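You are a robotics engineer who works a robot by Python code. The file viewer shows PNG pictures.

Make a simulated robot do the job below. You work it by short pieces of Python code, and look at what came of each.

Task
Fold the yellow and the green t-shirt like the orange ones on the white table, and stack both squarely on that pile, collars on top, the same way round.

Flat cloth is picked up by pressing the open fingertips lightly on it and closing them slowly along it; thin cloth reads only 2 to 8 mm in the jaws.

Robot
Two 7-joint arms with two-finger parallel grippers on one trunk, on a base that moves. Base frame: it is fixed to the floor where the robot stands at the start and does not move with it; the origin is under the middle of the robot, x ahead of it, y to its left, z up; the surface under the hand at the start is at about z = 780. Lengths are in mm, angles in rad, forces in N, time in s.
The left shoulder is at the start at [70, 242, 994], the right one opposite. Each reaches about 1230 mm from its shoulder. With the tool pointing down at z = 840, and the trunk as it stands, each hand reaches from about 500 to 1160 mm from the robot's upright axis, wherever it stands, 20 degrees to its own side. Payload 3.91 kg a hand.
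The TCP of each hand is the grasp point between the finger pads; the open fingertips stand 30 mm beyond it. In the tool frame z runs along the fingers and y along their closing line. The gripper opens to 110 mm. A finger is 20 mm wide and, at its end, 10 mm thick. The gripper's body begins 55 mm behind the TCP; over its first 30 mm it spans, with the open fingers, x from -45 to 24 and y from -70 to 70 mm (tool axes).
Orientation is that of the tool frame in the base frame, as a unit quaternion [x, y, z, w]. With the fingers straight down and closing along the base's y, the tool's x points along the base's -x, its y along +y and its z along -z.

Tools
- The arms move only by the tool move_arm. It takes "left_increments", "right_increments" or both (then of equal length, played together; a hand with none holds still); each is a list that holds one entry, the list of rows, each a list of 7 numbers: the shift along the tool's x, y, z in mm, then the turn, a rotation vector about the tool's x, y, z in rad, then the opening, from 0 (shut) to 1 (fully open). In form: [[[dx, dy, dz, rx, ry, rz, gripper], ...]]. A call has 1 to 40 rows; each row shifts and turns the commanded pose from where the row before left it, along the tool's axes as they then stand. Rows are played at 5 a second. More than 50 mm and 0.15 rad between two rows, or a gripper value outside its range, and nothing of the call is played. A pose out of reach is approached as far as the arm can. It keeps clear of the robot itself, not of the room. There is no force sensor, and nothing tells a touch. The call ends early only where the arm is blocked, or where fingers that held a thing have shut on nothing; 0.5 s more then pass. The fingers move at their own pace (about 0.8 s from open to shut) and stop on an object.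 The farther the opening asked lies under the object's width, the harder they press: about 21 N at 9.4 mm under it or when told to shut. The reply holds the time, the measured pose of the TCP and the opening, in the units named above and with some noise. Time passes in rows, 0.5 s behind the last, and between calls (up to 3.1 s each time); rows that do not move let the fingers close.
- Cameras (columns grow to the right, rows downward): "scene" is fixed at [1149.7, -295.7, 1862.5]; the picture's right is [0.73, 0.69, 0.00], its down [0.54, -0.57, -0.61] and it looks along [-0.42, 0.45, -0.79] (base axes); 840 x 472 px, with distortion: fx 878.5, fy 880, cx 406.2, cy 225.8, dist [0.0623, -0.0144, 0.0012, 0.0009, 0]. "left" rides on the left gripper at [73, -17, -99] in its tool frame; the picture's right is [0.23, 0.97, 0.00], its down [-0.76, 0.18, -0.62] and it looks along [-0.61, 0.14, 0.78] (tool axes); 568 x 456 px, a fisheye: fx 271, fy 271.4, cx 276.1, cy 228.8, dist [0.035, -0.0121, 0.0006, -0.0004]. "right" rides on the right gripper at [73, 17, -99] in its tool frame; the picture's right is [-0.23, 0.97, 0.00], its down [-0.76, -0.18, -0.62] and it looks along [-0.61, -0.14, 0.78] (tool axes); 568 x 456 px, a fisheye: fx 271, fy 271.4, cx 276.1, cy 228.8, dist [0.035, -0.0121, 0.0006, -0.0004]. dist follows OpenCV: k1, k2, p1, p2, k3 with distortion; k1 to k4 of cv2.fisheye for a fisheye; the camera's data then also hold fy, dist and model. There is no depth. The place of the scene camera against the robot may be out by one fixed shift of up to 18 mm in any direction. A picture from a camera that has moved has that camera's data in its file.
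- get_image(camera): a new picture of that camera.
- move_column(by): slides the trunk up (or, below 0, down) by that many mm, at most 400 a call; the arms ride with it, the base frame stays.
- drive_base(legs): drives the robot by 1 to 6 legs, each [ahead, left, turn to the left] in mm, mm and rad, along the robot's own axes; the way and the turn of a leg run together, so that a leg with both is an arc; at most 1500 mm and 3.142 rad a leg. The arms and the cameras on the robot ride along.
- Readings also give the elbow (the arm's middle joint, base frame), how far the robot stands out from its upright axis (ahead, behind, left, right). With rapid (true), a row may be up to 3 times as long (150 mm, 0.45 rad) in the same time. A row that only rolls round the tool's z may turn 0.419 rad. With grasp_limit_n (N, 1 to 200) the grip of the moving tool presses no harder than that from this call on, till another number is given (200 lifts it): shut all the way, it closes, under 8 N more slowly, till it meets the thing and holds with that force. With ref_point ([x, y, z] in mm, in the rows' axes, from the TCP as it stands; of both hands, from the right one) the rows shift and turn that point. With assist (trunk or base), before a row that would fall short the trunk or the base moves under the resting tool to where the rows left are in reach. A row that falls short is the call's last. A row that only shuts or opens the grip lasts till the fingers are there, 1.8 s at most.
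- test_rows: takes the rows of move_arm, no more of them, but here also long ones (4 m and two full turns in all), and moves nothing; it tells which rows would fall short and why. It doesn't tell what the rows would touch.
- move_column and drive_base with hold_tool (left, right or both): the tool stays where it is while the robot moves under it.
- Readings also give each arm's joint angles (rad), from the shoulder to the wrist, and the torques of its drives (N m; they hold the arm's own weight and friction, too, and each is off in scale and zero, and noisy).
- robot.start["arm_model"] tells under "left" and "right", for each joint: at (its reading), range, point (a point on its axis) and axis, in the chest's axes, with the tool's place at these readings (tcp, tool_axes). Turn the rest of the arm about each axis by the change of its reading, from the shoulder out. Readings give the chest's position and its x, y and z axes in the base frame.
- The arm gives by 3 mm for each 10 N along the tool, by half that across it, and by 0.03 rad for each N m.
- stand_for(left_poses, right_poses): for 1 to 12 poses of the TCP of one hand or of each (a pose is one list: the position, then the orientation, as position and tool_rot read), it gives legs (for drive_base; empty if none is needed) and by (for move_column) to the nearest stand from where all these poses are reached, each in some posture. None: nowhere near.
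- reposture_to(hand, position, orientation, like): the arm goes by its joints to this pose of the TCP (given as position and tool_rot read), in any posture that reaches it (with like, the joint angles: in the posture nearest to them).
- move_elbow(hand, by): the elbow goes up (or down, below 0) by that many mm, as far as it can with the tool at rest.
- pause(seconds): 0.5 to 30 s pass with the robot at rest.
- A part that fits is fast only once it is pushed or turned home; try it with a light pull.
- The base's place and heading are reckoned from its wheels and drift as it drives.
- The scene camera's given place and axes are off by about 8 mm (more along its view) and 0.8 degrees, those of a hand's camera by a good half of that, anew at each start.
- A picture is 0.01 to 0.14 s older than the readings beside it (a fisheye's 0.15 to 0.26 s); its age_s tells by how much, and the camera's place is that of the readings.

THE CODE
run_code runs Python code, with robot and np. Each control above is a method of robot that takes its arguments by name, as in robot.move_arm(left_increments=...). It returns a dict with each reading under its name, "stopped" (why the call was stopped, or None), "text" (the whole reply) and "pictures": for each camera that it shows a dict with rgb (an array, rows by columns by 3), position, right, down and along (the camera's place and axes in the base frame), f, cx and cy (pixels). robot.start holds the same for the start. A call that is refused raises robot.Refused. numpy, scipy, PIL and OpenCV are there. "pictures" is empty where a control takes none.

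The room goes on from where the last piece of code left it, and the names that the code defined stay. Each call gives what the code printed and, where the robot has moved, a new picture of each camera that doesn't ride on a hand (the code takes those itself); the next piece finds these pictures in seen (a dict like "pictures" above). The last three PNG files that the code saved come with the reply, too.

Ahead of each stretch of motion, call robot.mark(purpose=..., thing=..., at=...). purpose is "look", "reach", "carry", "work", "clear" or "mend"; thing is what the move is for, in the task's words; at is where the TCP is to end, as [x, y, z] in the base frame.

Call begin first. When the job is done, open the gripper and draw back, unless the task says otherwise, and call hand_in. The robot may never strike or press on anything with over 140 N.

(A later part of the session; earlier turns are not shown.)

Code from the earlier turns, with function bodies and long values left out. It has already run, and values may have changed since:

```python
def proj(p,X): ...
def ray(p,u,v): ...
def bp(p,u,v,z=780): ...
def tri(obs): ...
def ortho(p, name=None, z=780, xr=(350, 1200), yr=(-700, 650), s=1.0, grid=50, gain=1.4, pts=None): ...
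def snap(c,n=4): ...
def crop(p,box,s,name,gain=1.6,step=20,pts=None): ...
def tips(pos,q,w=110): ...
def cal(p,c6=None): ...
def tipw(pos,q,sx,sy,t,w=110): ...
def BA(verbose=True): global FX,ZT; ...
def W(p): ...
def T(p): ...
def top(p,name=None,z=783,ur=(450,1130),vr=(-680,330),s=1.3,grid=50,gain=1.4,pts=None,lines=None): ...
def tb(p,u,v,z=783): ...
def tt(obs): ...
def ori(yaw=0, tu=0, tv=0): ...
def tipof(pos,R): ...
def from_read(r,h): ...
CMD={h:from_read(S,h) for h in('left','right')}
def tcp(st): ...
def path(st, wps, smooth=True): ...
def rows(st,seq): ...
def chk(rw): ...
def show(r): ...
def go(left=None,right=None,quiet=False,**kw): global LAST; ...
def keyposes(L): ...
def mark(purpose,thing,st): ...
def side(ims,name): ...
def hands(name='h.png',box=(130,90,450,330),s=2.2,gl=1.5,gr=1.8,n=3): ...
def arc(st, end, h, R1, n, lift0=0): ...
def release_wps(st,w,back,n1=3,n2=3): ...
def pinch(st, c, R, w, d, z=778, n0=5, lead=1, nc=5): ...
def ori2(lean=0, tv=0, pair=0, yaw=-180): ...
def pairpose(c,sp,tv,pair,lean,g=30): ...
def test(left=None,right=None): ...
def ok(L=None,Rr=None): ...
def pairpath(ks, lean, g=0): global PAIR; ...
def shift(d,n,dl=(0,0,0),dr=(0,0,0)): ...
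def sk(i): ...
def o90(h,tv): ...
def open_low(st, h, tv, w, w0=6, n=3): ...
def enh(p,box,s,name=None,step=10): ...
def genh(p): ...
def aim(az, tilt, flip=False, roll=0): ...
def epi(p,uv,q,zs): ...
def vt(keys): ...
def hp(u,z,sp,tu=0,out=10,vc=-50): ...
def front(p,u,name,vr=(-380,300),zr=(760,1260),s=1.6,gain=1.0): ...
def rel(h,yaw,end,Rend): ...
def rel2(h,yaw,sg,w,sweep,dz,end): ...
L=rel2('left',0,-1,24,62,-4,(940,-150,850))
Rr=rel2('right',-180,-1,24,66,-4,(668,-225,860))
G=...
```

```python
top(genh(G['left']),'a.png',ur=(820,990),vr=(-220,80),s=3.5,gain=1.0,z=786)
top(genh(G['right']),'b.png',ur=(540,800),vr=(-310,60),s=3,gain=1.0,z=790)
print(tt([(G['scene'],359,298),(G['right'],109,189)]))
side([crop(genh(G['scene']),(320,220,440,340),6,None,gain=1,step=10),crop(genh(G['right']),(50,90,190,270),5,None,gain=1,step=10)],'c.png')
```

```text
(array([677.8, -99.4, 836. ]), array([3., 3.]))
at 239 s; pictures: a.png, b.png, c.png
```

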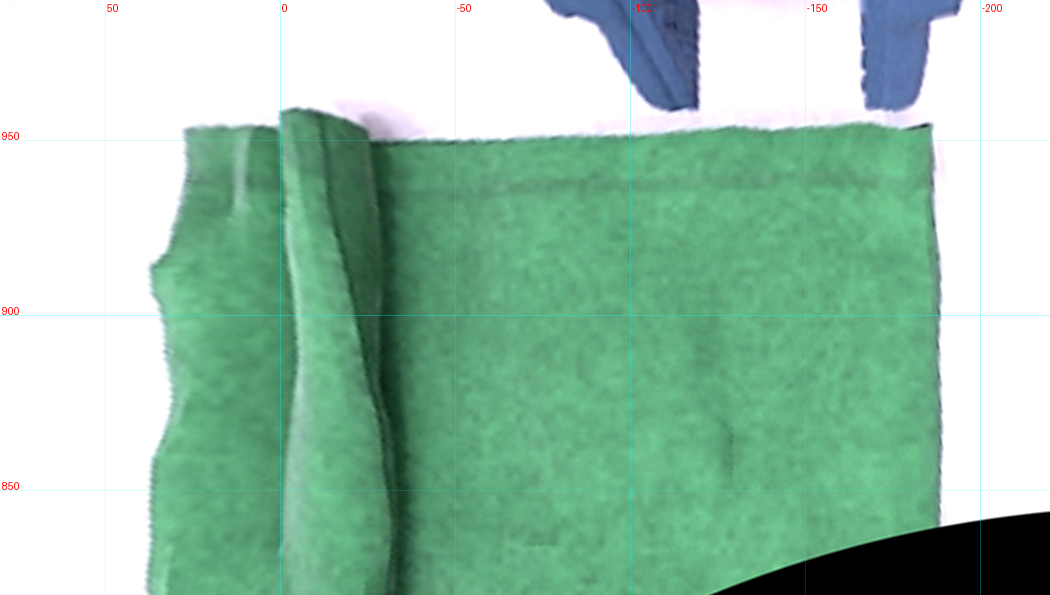

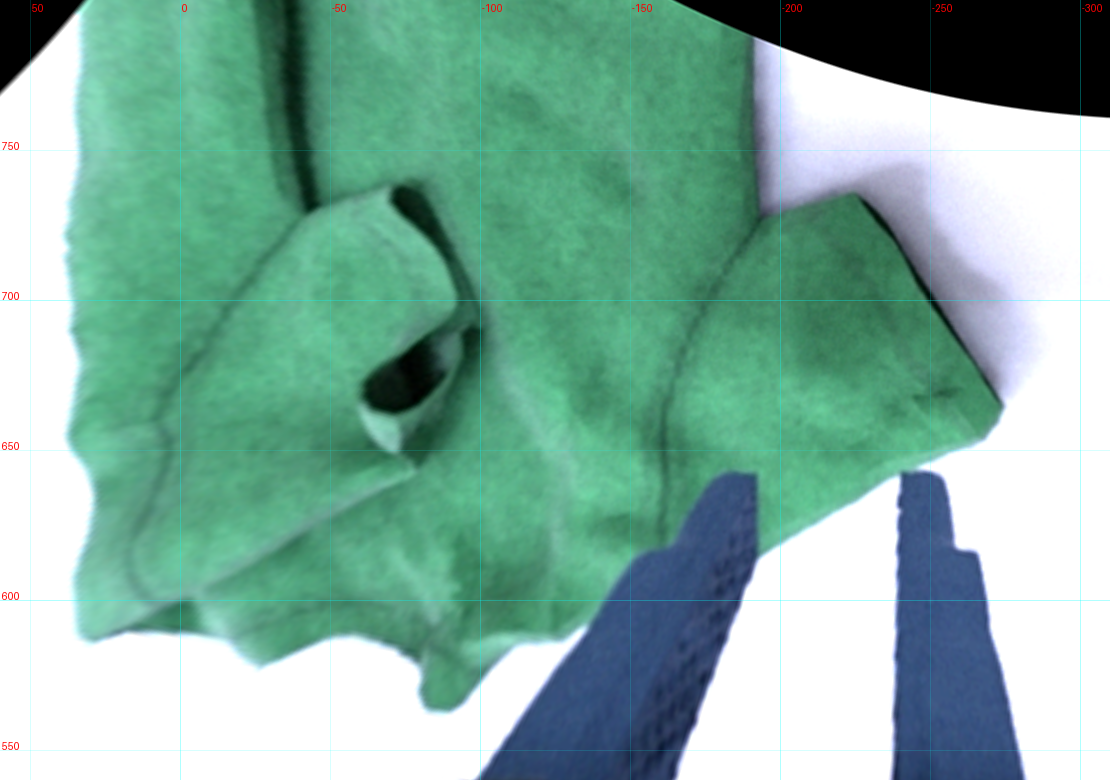

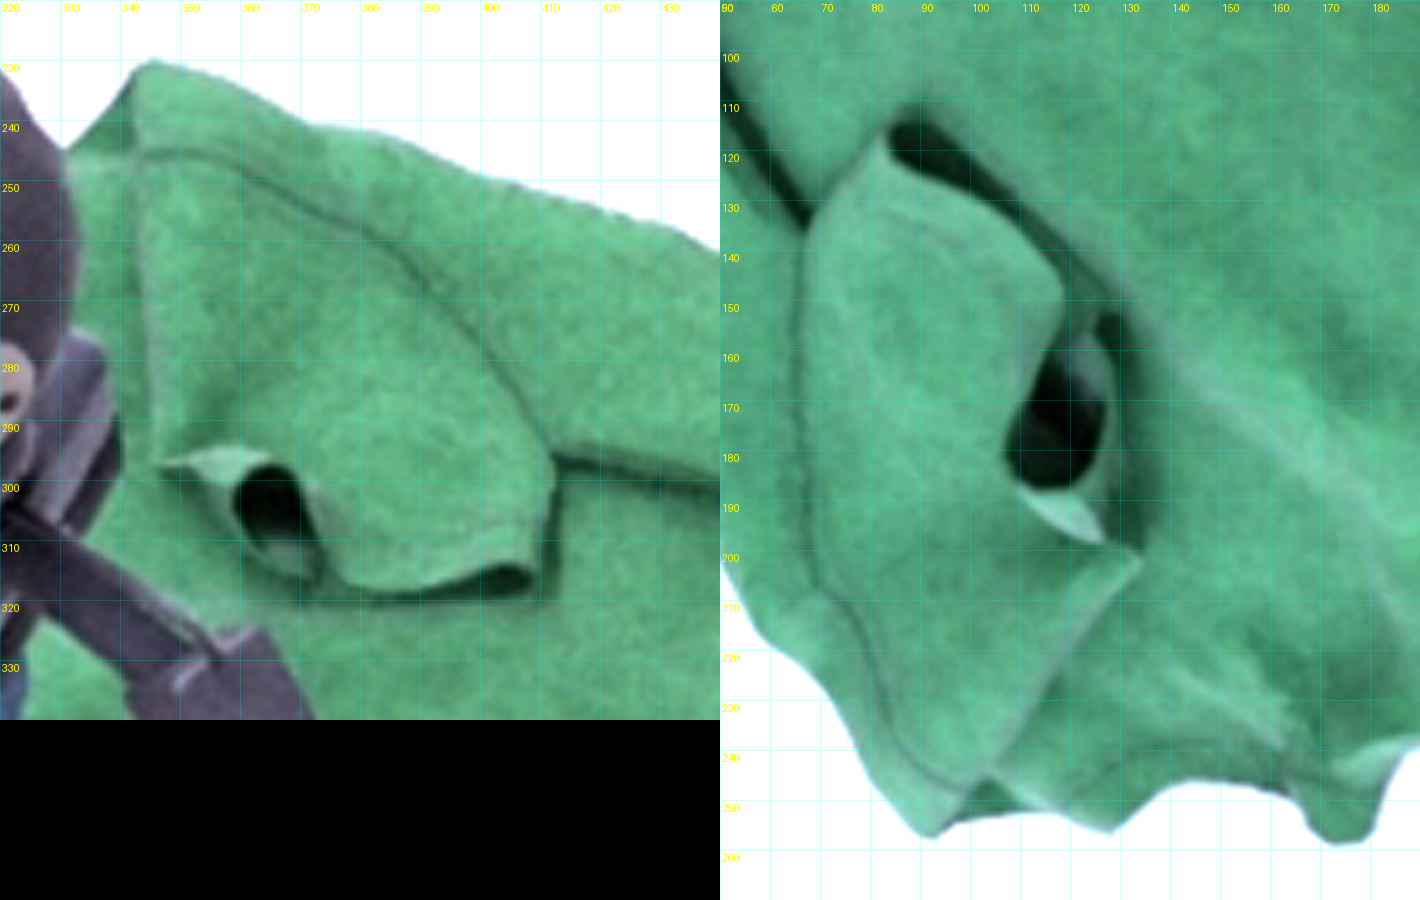

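```python
Rr=path(CMD['right'],[((666,-110,868),None,26,4),((664,-50,842),None,24,3),((664,-47,816),None,None,2),((664,-84,805),None,None,3),((664,-91,789),None,None,3),(None,None,None,1),((665,-100,815),None,None,2),((668,-215,830),None,34,5)])
L=path(CMD['left'],[((936,-45,856),None,26,4),((934,18,832),None,24,3),((934,22,808),None,None,2),((934,-5,801),None,None,3),((934,-10,787),None,None,3),(None,None,None,1),((935,-20,812),None,None,2),((938,-150,830),None,30,5)])
print(chk(rows(CMD['left'],L)),chk(rows(CMD['right'],Rr)))
if ok(L,Rr):
    mark('mend','green t-shirt, curled cuff and hem corner',Rr[15])
    go(L,Rr)
    G={c:snap(c,3) for c in ['scene','left','right']}
    side([crop(genh(G['left']),(0,0,568,456),1.5,None,gain=1,step=50),crop(genh(G['right']),(0,0,568,456),1.5,None,gain=1,step=50)],'b.png')
    top(genh(G['scene']),'c.png',ur=(520,1000),vr=(-320,130),s=2.2,gain=1.0,z=790)
```

```text
(np.float64(38.6), np.float64(0.0)) (np.float64(34.1), np.float64(0.0))
every row is in reach
left tip [ 935.7 -150.8  831.2] err [-2.3 -0.8  1.2] ang 0.003 grip 30.2 
   q [1.887, 0.539, -1.965, 1.367, 1.876, -1.403, 1.1] tq [54.27, -3.53, 18.6, -5.38, -0.25, -0.41, -0.07] elb [ 669.  277. 1131.]
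right tip [ 666.2 -214.9  830.6] err [-1.8  0.1  0.6] ang 0.007 grip 34.7 
   q [2.033, 0.408, -1.998, 1.874, -1.227, 1.234, 0.96] tq [45.3, -0.17, 14.87, -5.92, -0.31, 0.22, -0.16] elb [ 354. -584. 1208.]
t 245.1 stopped None
at 245 s; pictures: scene, b.png, c.png
```

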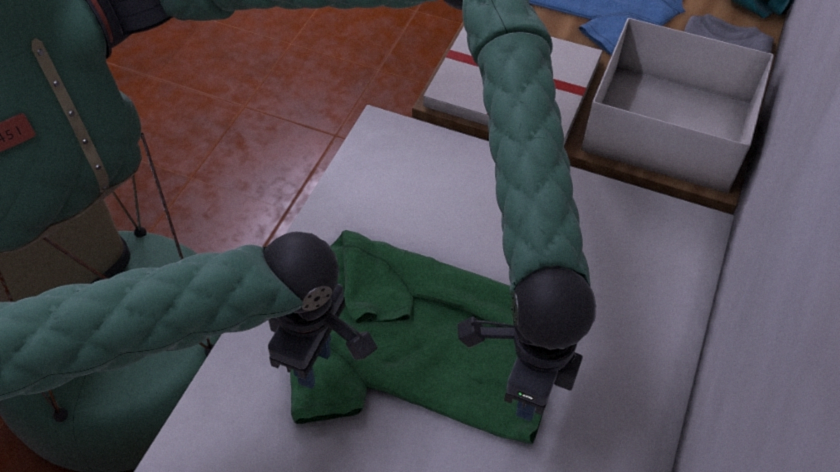

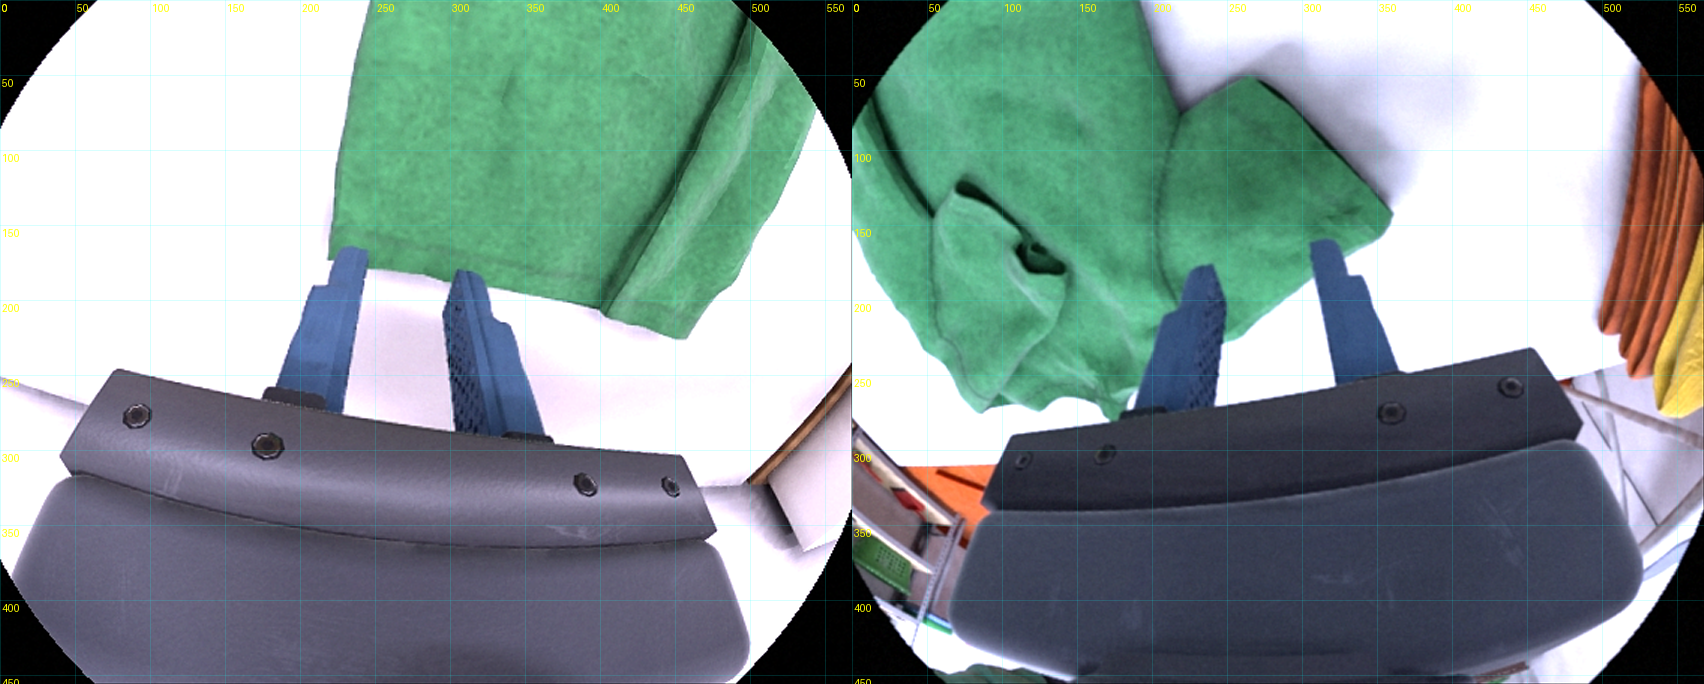

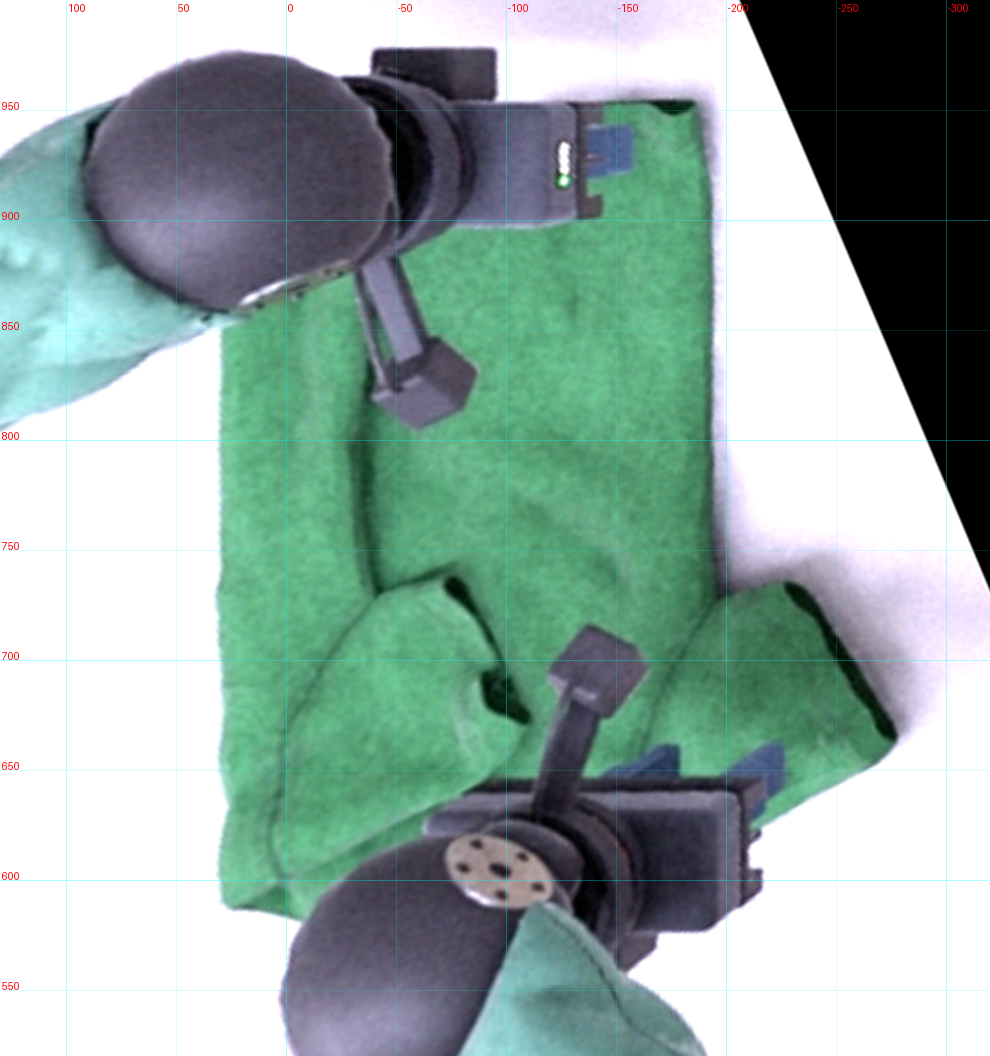

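```python
L=pinch(CMD['left'],(939,-167),ori(0),27,(0,1),n0=3)
Rr=pinch(CMD['right'],(672,-237),ori(-180),34,(0,1),n0=3)
print(chk(rows(CMD['left'],L)),chk(rows(CMD['right'],Rr)),L[-1][0],Rr[-1][0])
L2=arc(L[-1],(939,-106,797),22,ori(0,0,45),14)
R2=arc(Rr[-1],(672,-40,810),79,ori(-180,0,45),14)
if ok(L+L2,Rr+R2):
    mark('reach','green t-shirt, sleeve and hem corner of the second side',Rr[-1])
    go(L,Rr)
    Q=hands('b.png',box=(60,0,500,300),s=1.9,gl=1.5,gr=1.8)
```

```text
(np.float64(13.6), np.float64(0.0)) (np.float64(15.3), np.float64(0.0)) [ 939.  -155.5  778. ] [ 672. -222.  778.]
every row is in reach
left tip [ 936.6 -157.2  782.4] err [-2.4 -1.7  4.4] ang 0.005 grip 2.3 
   q [1.838, 0.524, -1.981, 1.358, 1.852, -1.354, 1.103] tq [50.09, -2.31, 15.32, -4.11, -0.21, -0.7, 0.05] elb [ 675.  268. 1107.]
right tip [ 670.9 -222.4  782.2] err [-1.1 -0.4  4.2] ang 0.006 grip 7.4 
   q [1.977, 0.405, -2.028, 1.868, -1.29, 1.197, 0.969] tq [40.87, -1.87, 11.71, -2.76, -0.11, -0.21, -0.16] elb [ 366. -586. 1180.]
t 253.1 stopped None
at 253 s; pictures: scene, b.png
```

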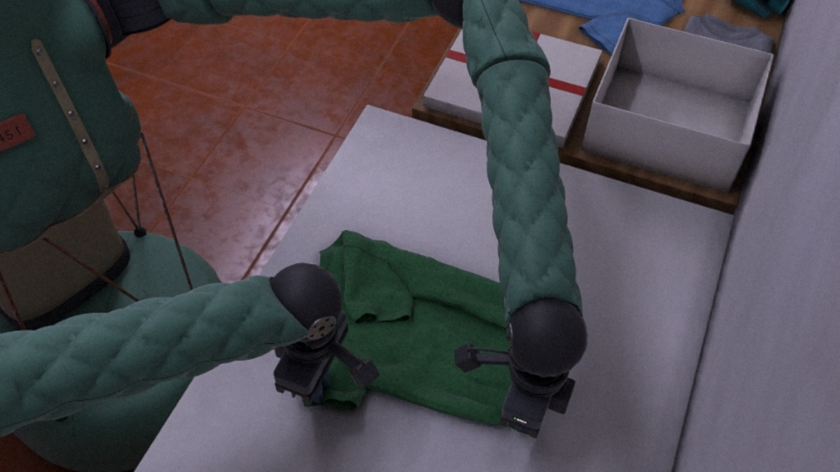

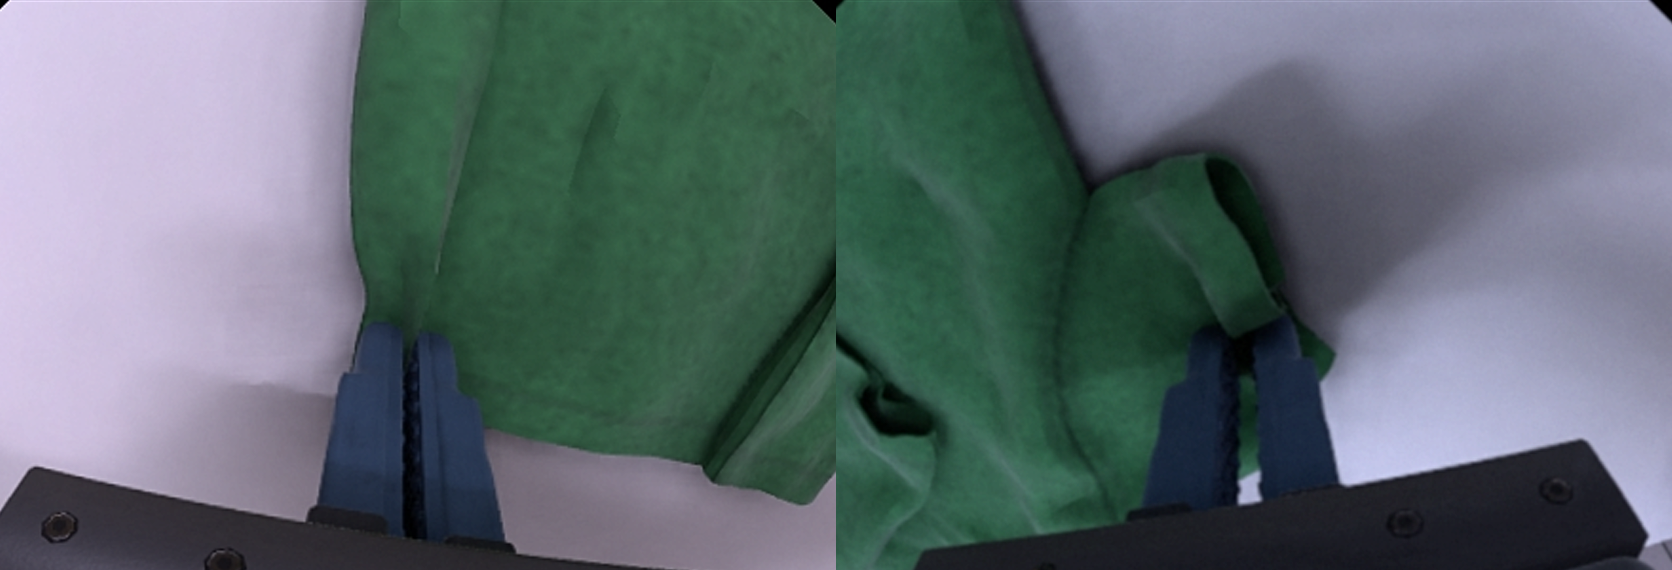

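```python
L2=arc(CMD['left'],(939,-104,797),24,ori(0,0,45),14)
R2=arc(CMD['right'],(672,-40,810),79,ori(-180,0,45),14)
if ok(L2,R2):
    mark('work','green t-shirt, fold the second side in',R2[-1])
    go(L2,R2)
    G={c:snap(c,3) for c in ['scene','left','right']}
    side([crop(genh(G['left']),(0,0,568,456),1.5,None,gain=1,step=50),crop(genh(G['right']),(0,0,568,456),1.5,None,gain=1,step=50)],'b.png')
    top(genh(G['scene']),'c.png',ur=(520,1000),vr=(-320,130),s=2.2,gain=1.0,z=788)
```

```text
every row is in reach
left tip [ 937.2 -104.3  798. ] err [-1.8 -0.3  1. ] ang 0.006 grip 2.3 
   q [1.62, 0.895, -1.695, 1.56, 2.112, -0.846, 0.791] tq [47.35, -1.14, 20.71, -0.38, 0.04, 0.26, 0.02] elb [ 631.  452. 1006.]
right tip [670.3 -39.6 811.2] err [-1.7  0.4  1.2] ang 0.004 grip 2.6 
   q [2.138, -0.25, -2.135, 1.628, -1.232, 1.66, 1.234] tq [42.42, 15.32, 9.39, -9.83, -0.62, 0.87, -0.09] elb [ 457. -252. 1254.]
t 256.2 stopped None
at 259 s; pictures: scene, b.png, c.png
```

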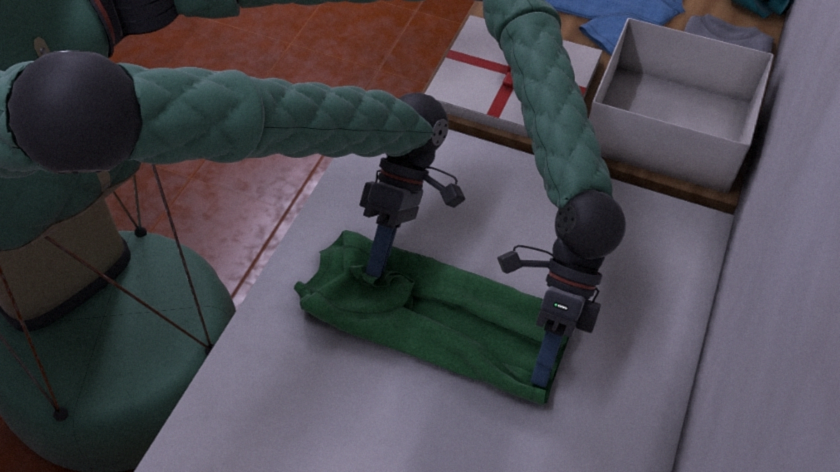

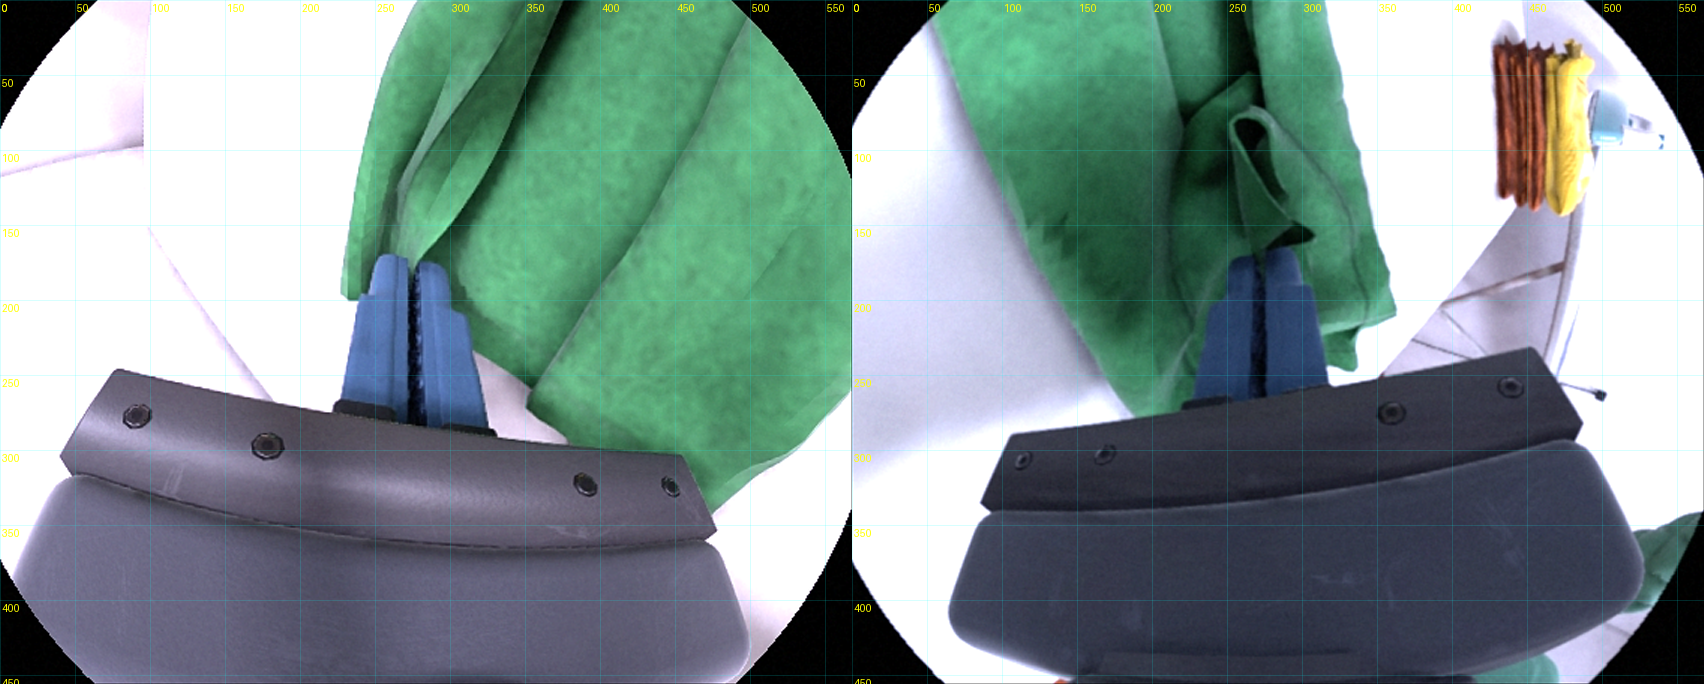

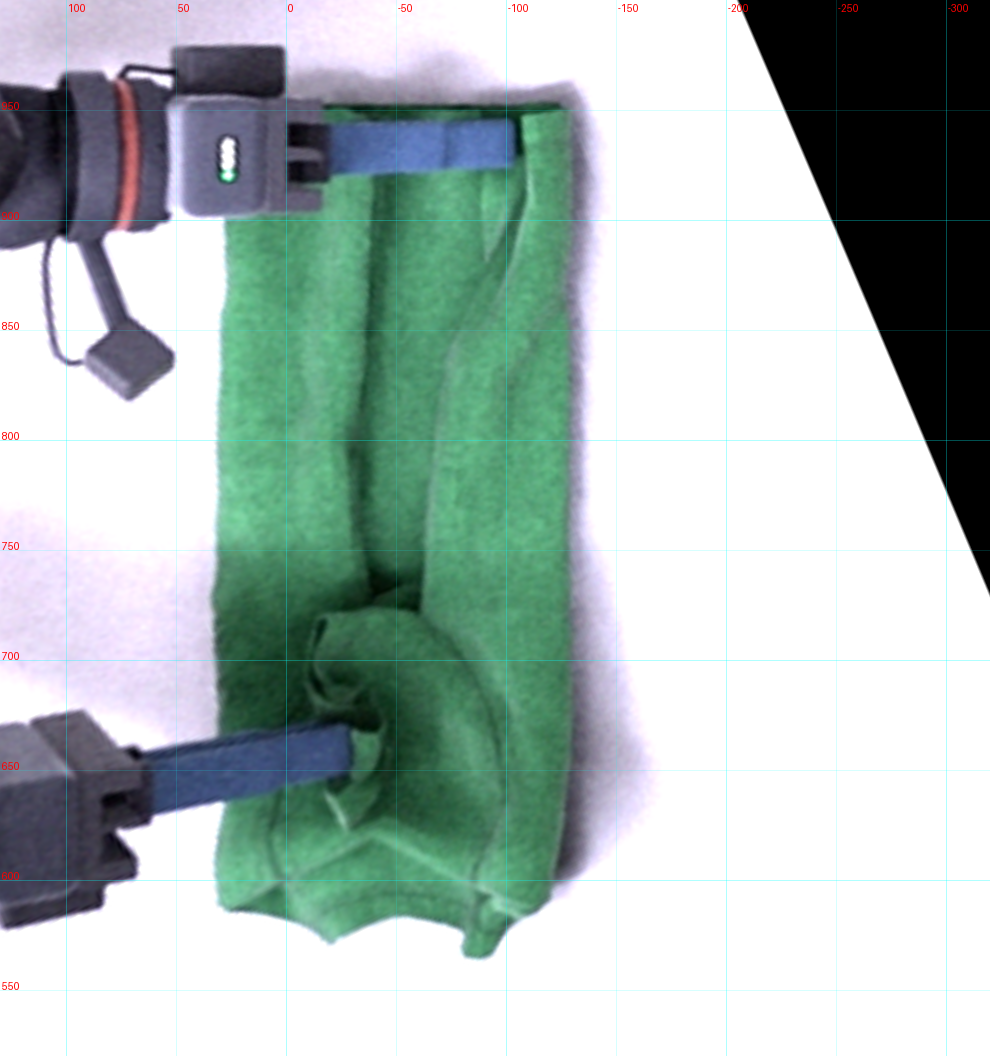

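```python
def rel3(h,yaw,sg,w,sweep,dz,end):
    st=CMD[h];y=st[1].apply([0,1,0]);y=y if y[2]>0 else -y
    p1=st[0]+y*(w-4)/2
    s=path((st[0],st[1],4),[(p1,None,w,3)],smooth=False)
    p2=p1+np.array([0,sg*sweep*0.45,dz*0.4]);p3=p1+np.array([0,sg*sweep,dz])
    s+=path(s[-1],[(p2,ori(yaw,0,sg*36),w,3),(p3,ori(yaw,0,sg*22),w,3),(end,ori(yaw),w+4,4)])
    return s
L=rel3('left',0,1,22,58,-3,(937,-55,850));Rr=rel3('right',-180,1,20,60,-6,(668,5,865))
print([q[0].round(0) for q in Rr[:9]],chk(rows(CMD['left'],L)),chk(rows(CMD['right'],Rr)))
if ok(L,Rr):
    mark('clear','green t-shirt, second side',Rr[-1])
    go(L,Rr)
    G={c:snap(c,3) for c in ['scene','left','right']}
    side([crop(genh(G['left']),(0,0,568,456),1.5,None,gain=1,step=50),crop(genh(G['right']),(0,0,568,456),1.5,None,gain=1,step=50)],'b.png')
    top(genh(G['scene']),'c.png',ur=(520,1000),vr=(-320,130),s=2.2,gain=1.0,z=790)
```

```text
[array([672., -42., 812.]), array([672., -44., 814.]), array([672., -46., 816.]), array([672., -37., 815.]), array([672., -28., 814.]), array([672., -19., 813.]), array([672.,  -6., 812.]), array([672.,   8., 810.]), array([672.,  14., 810.])] (np.float64(19.6), np.float64(0.096)) (np.float64(23.0), np.float64(0.096))
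every row is in reach
left tip [934.1 -55.3 852.3] err [-2.9 -0.3  2.3] ang 0.005 grip 25.4 
   q [1.927, 0.696, -1.957, 1.477, 1.843, -1.445, 1.061] tq [50.02, -5.78, 18.84, -4.88, -0.35, -0.23, 0.0] elb [ 648.  362. 1132.]
right tip [665.2   5.3 866.6] err [-2.8  0.3  1.6] ang 0.005 grip 23.7 
   q [2.025, 0.082, -1.848, 1.747, -1.164, 1.276, 1.189] tq [44.53, 7.0, 13.54, -8.11, -0.27, 0.21, -0.09] elb [ 442. -429. 1222.]
t 261.6 stopped None
at 262 s; pictures: scene, b.png, c.png
```

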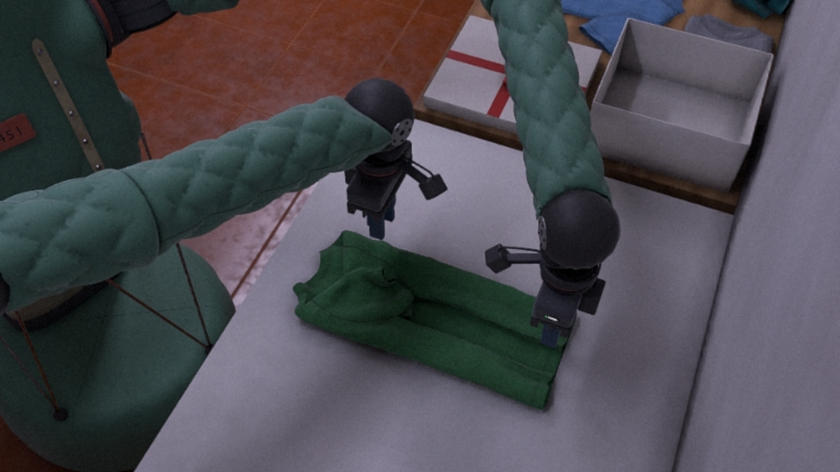

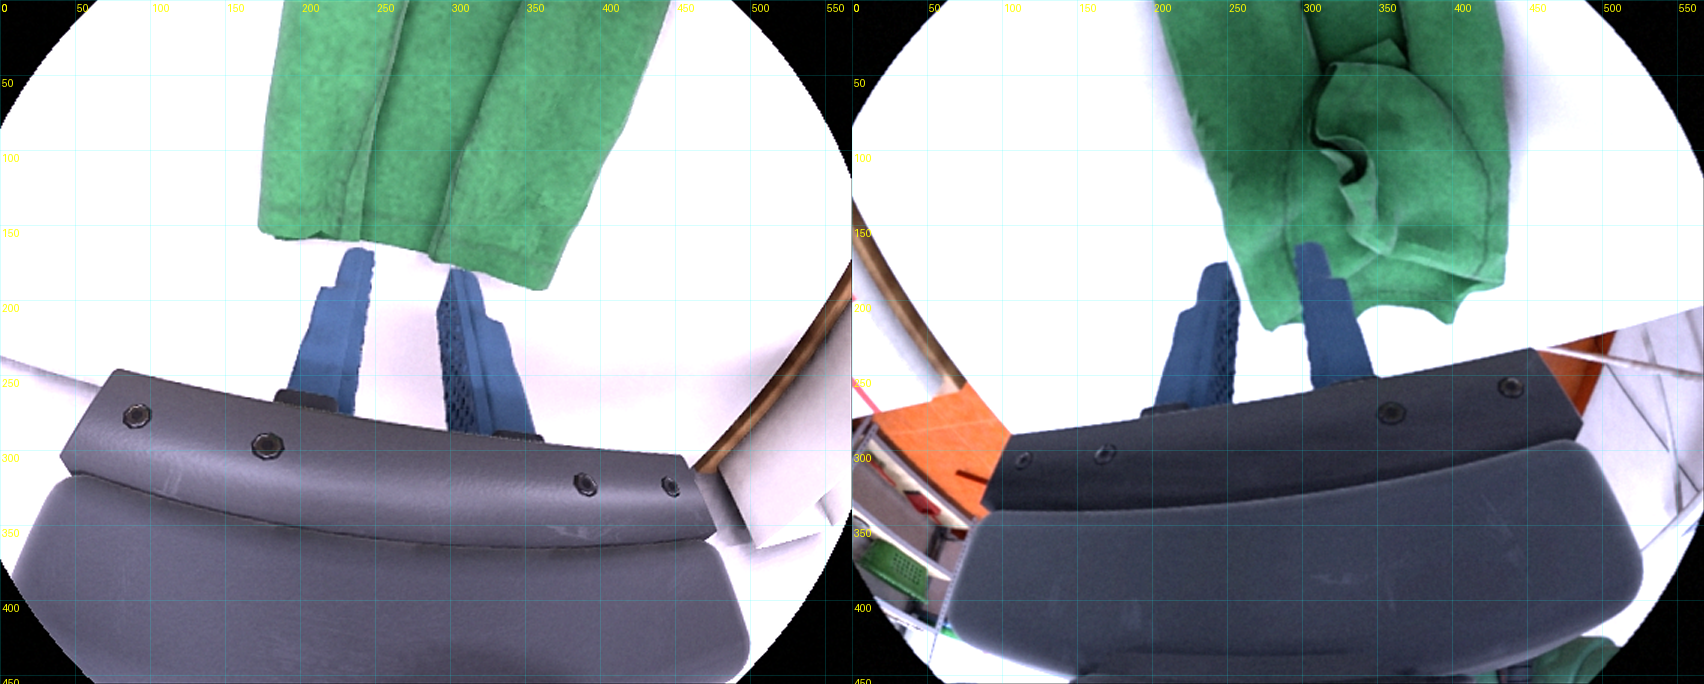

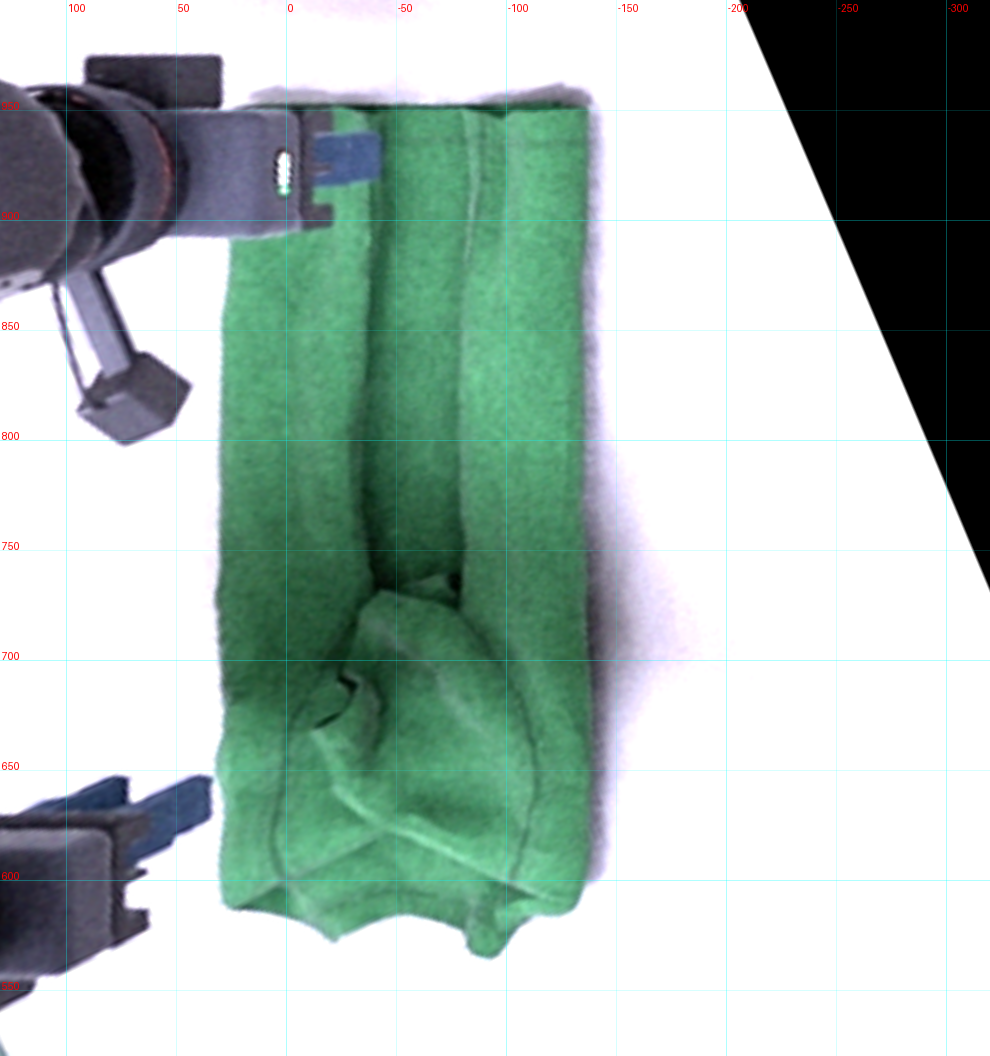

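```python
side([crop(genh(G['scene']),(285,220,435,350),6,None,gain=1,step=10),crop(genh(G['right']),(250,20,450,230),4.5,None,gain=1,step=10)],'c.png')
top(genh(G['right']),'b.png',ur=(540,800),vr=(-200,90),s=3.5,gain=1.0,z=792)
```

```text
at 262 s; pictures: c.png, b.png
```

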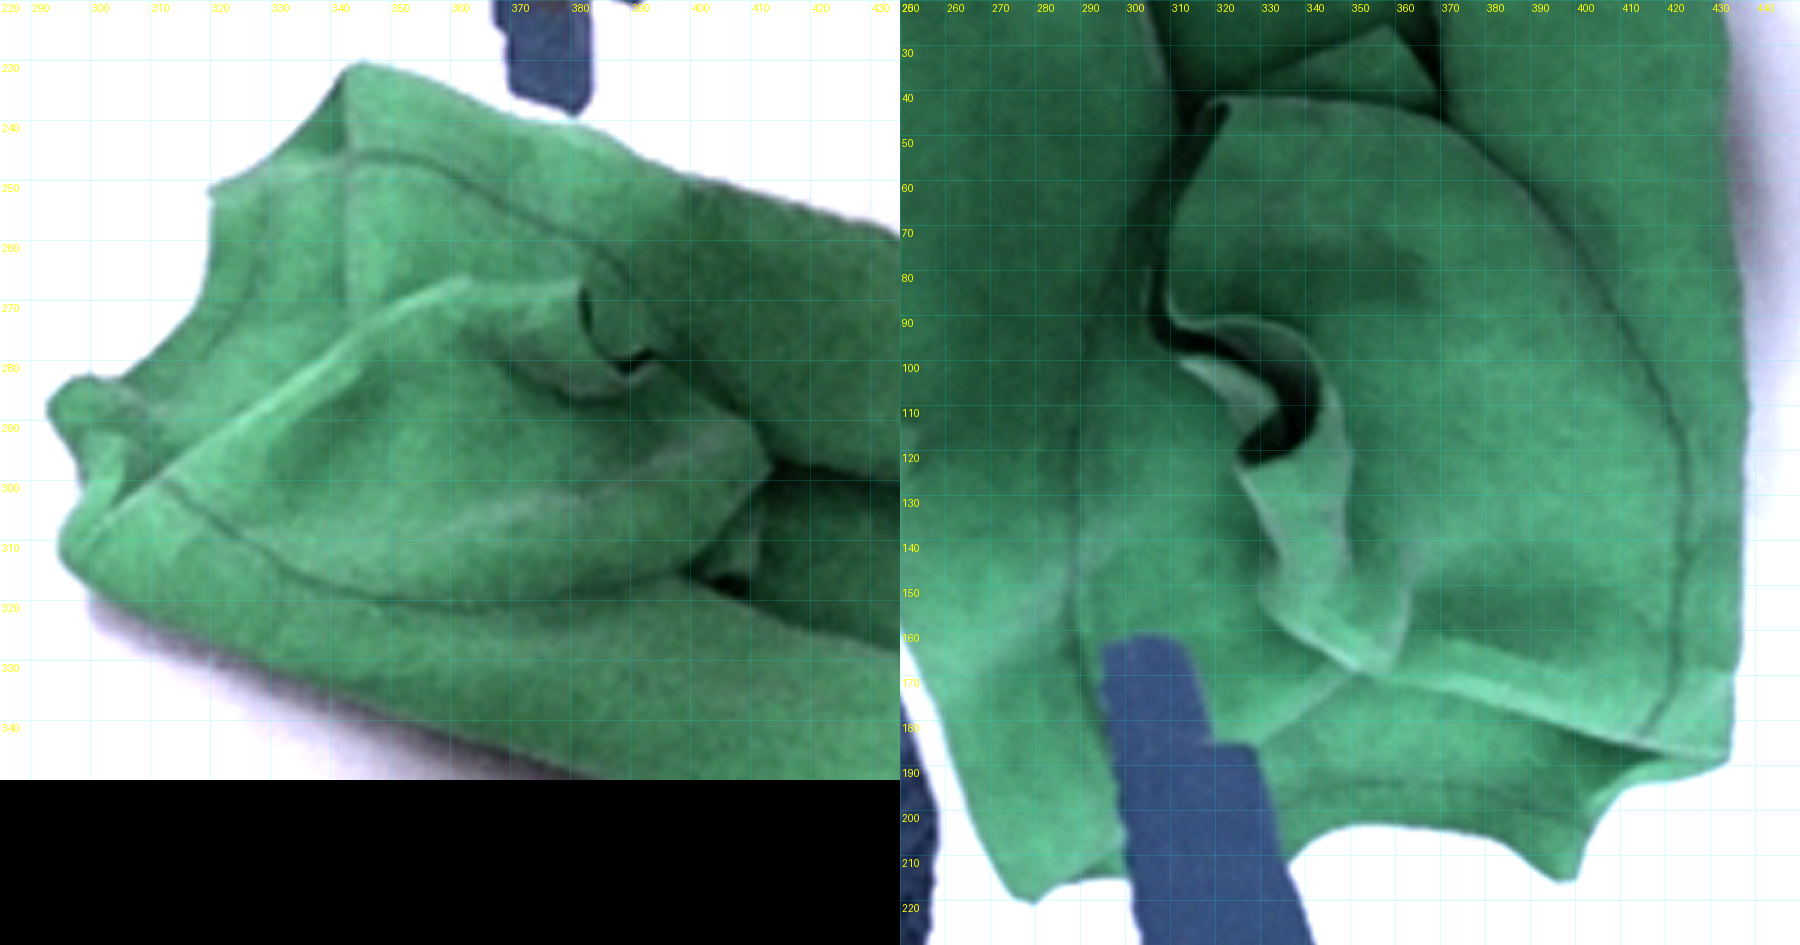

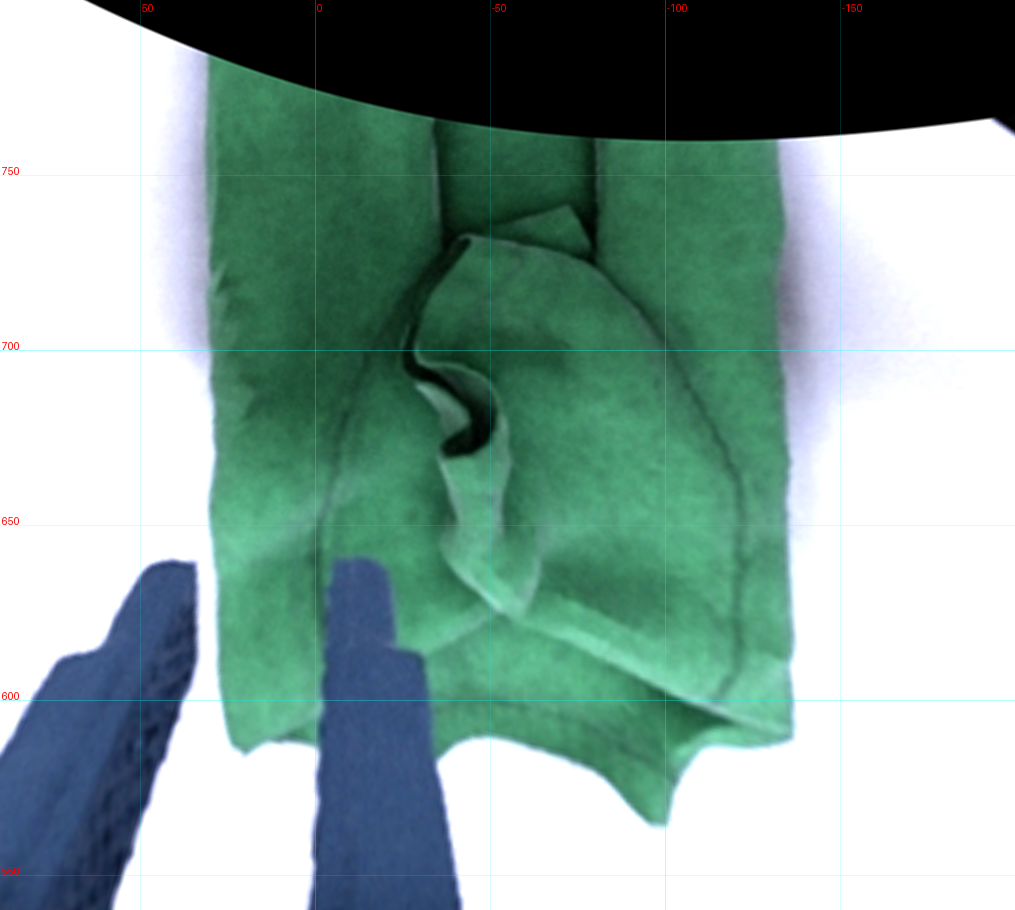

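```python
print(tt([(G['scene'],382,268),(G['right'],325,122)]),tt([(G['scene'],398,315),(G['right'],369,47)]),tt([(G['scene'],312,301),(G['right'],415,184)]),tt([(G['scene'],343,245),(G['right'],300,207)]))
Rb=path(CMD['right'],[((664,-55,860),None,24,3),((662,-88,842),None,24,2),((662,-88,820),None,None,2),((662,-42,811),None,None,3),((662,-33,792),None,None,3),(None,None,None,1),((661,-30,822),None,None,2)])
OUT=6
Rm=path(Rb[-1],[((645,-75,860),ori(-225,0,-3),38,6),((619,-120,835),ori(-270,0,-OUT),50,6)])
Lm=path(CMD['left'],[((900,-20,875),ori(-15,0,1),28,3),((770,40,885),ori(-55,0,4),40,5),((619,13,835),ori(-90,0,OUT),50,6)])
L=[CMD['left']]*(len(Rb)+len(Rm)-len(Lm))+Lm;Rr=Rb+Rm
print(chk(rows(CMD['left'],L)),chk(rows(CMD['right'],Rr)))
good=ok(L,Rr)
```

```text
(array([679.4, -32.3, 820.5]), array([0.7, 0.7])) (array([723.7, -78.3, 791.3]), array([0.8, 0.8])) (array([ 604.8, -109.7,  801.2]), array([0., 0.])) (array([601.2,  -2.4, 798.5]), array([0.7, 0.7]))
(np.float64(32.3), np.float64(0.14)) (np.float64(22.2), np.float64(0.131))
every row is in reach
at 262 s; pictures: scene
```

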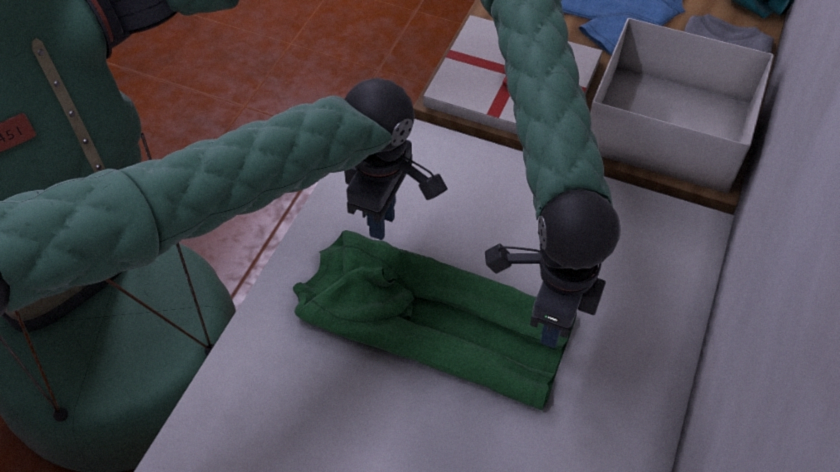

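```python
Rb=path(CMD['right'],[((665,-55,855),None,24,3),((664,-86,834),None,24,2),((664,-86,814),None,None,2),((664,-42,806),None,None,3),((664,-32,791),None,None,3),(None,None,None,1),((663,-29,822),None,None,2)])
Rm=path(Rb[-1],[((645,-75,860),ori(-225,0,-3),38,6),((619,-120,835),ori(-270,0,-OUT),50,6)])
Lm=path(CMD['left'],[((900,-20,875),ori(-15,0,1),28,3),((770,40,885),ori(-55,0,4),40,5),((619,13,835),ori(-90,0,OUT),50,6)])
if ok([CMD['left']]*len(Rb)+Lm,Rb+Rm):
    mark('mend','green t-shirt, curled cuff',Rb[-3])
    go(None,Rb,quiet=True)
    mark('reach','green t-shirt, shoulder corners',Rm[-1])
    go(Lm,Rm)
    G={c:snap(c,3) for c in ['scene','left','right']}
    side([crop(genh(G['left']),(0,0,568,456),1.5,None,gain=1,step=50),crop(genh(G['right']),(0,0,568,456),1.5,None,gain=1,step=50)],'b.png')
    side([top(genh(G['left']),None,ur=(540,800),vr=(-170,70),s=3.2,gain=1.0,z=795),top(genh(G['right']),None,ur=(540,800),vr=(-170,70),s=3.2,gain=1.0,z=795)],'c.png')
```

```text
every row is in reach
left tip [617.2  13.2 836.2] err [-1.8  0.2  1.2] ang 0.005 grip 48.4 
   q [1.962, 1.058, -1.857, 2.304, 1.737, -1.384, -0.009] tq [31.49, -9.47, 17.02, -2.82, -0.19, -0.32, 0.1] elb [ 566.  534. 1096.]
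right tip [ 617.8 -119.6  836.3] err [-1.2  0.4  1.3] ang 0.004 grip 49.7 
   q [2.187, 0.278, -2.108, 1.969, -1.047, 0.981, 2.599] tq [42.09, 2.41, 12.75, -6.79, -0.25, 0.06, -0.36] elb [ 357. -514. 1283.]
t 268.6 stopped None
at 269 s; pictures: scene, b.png, c.png
```

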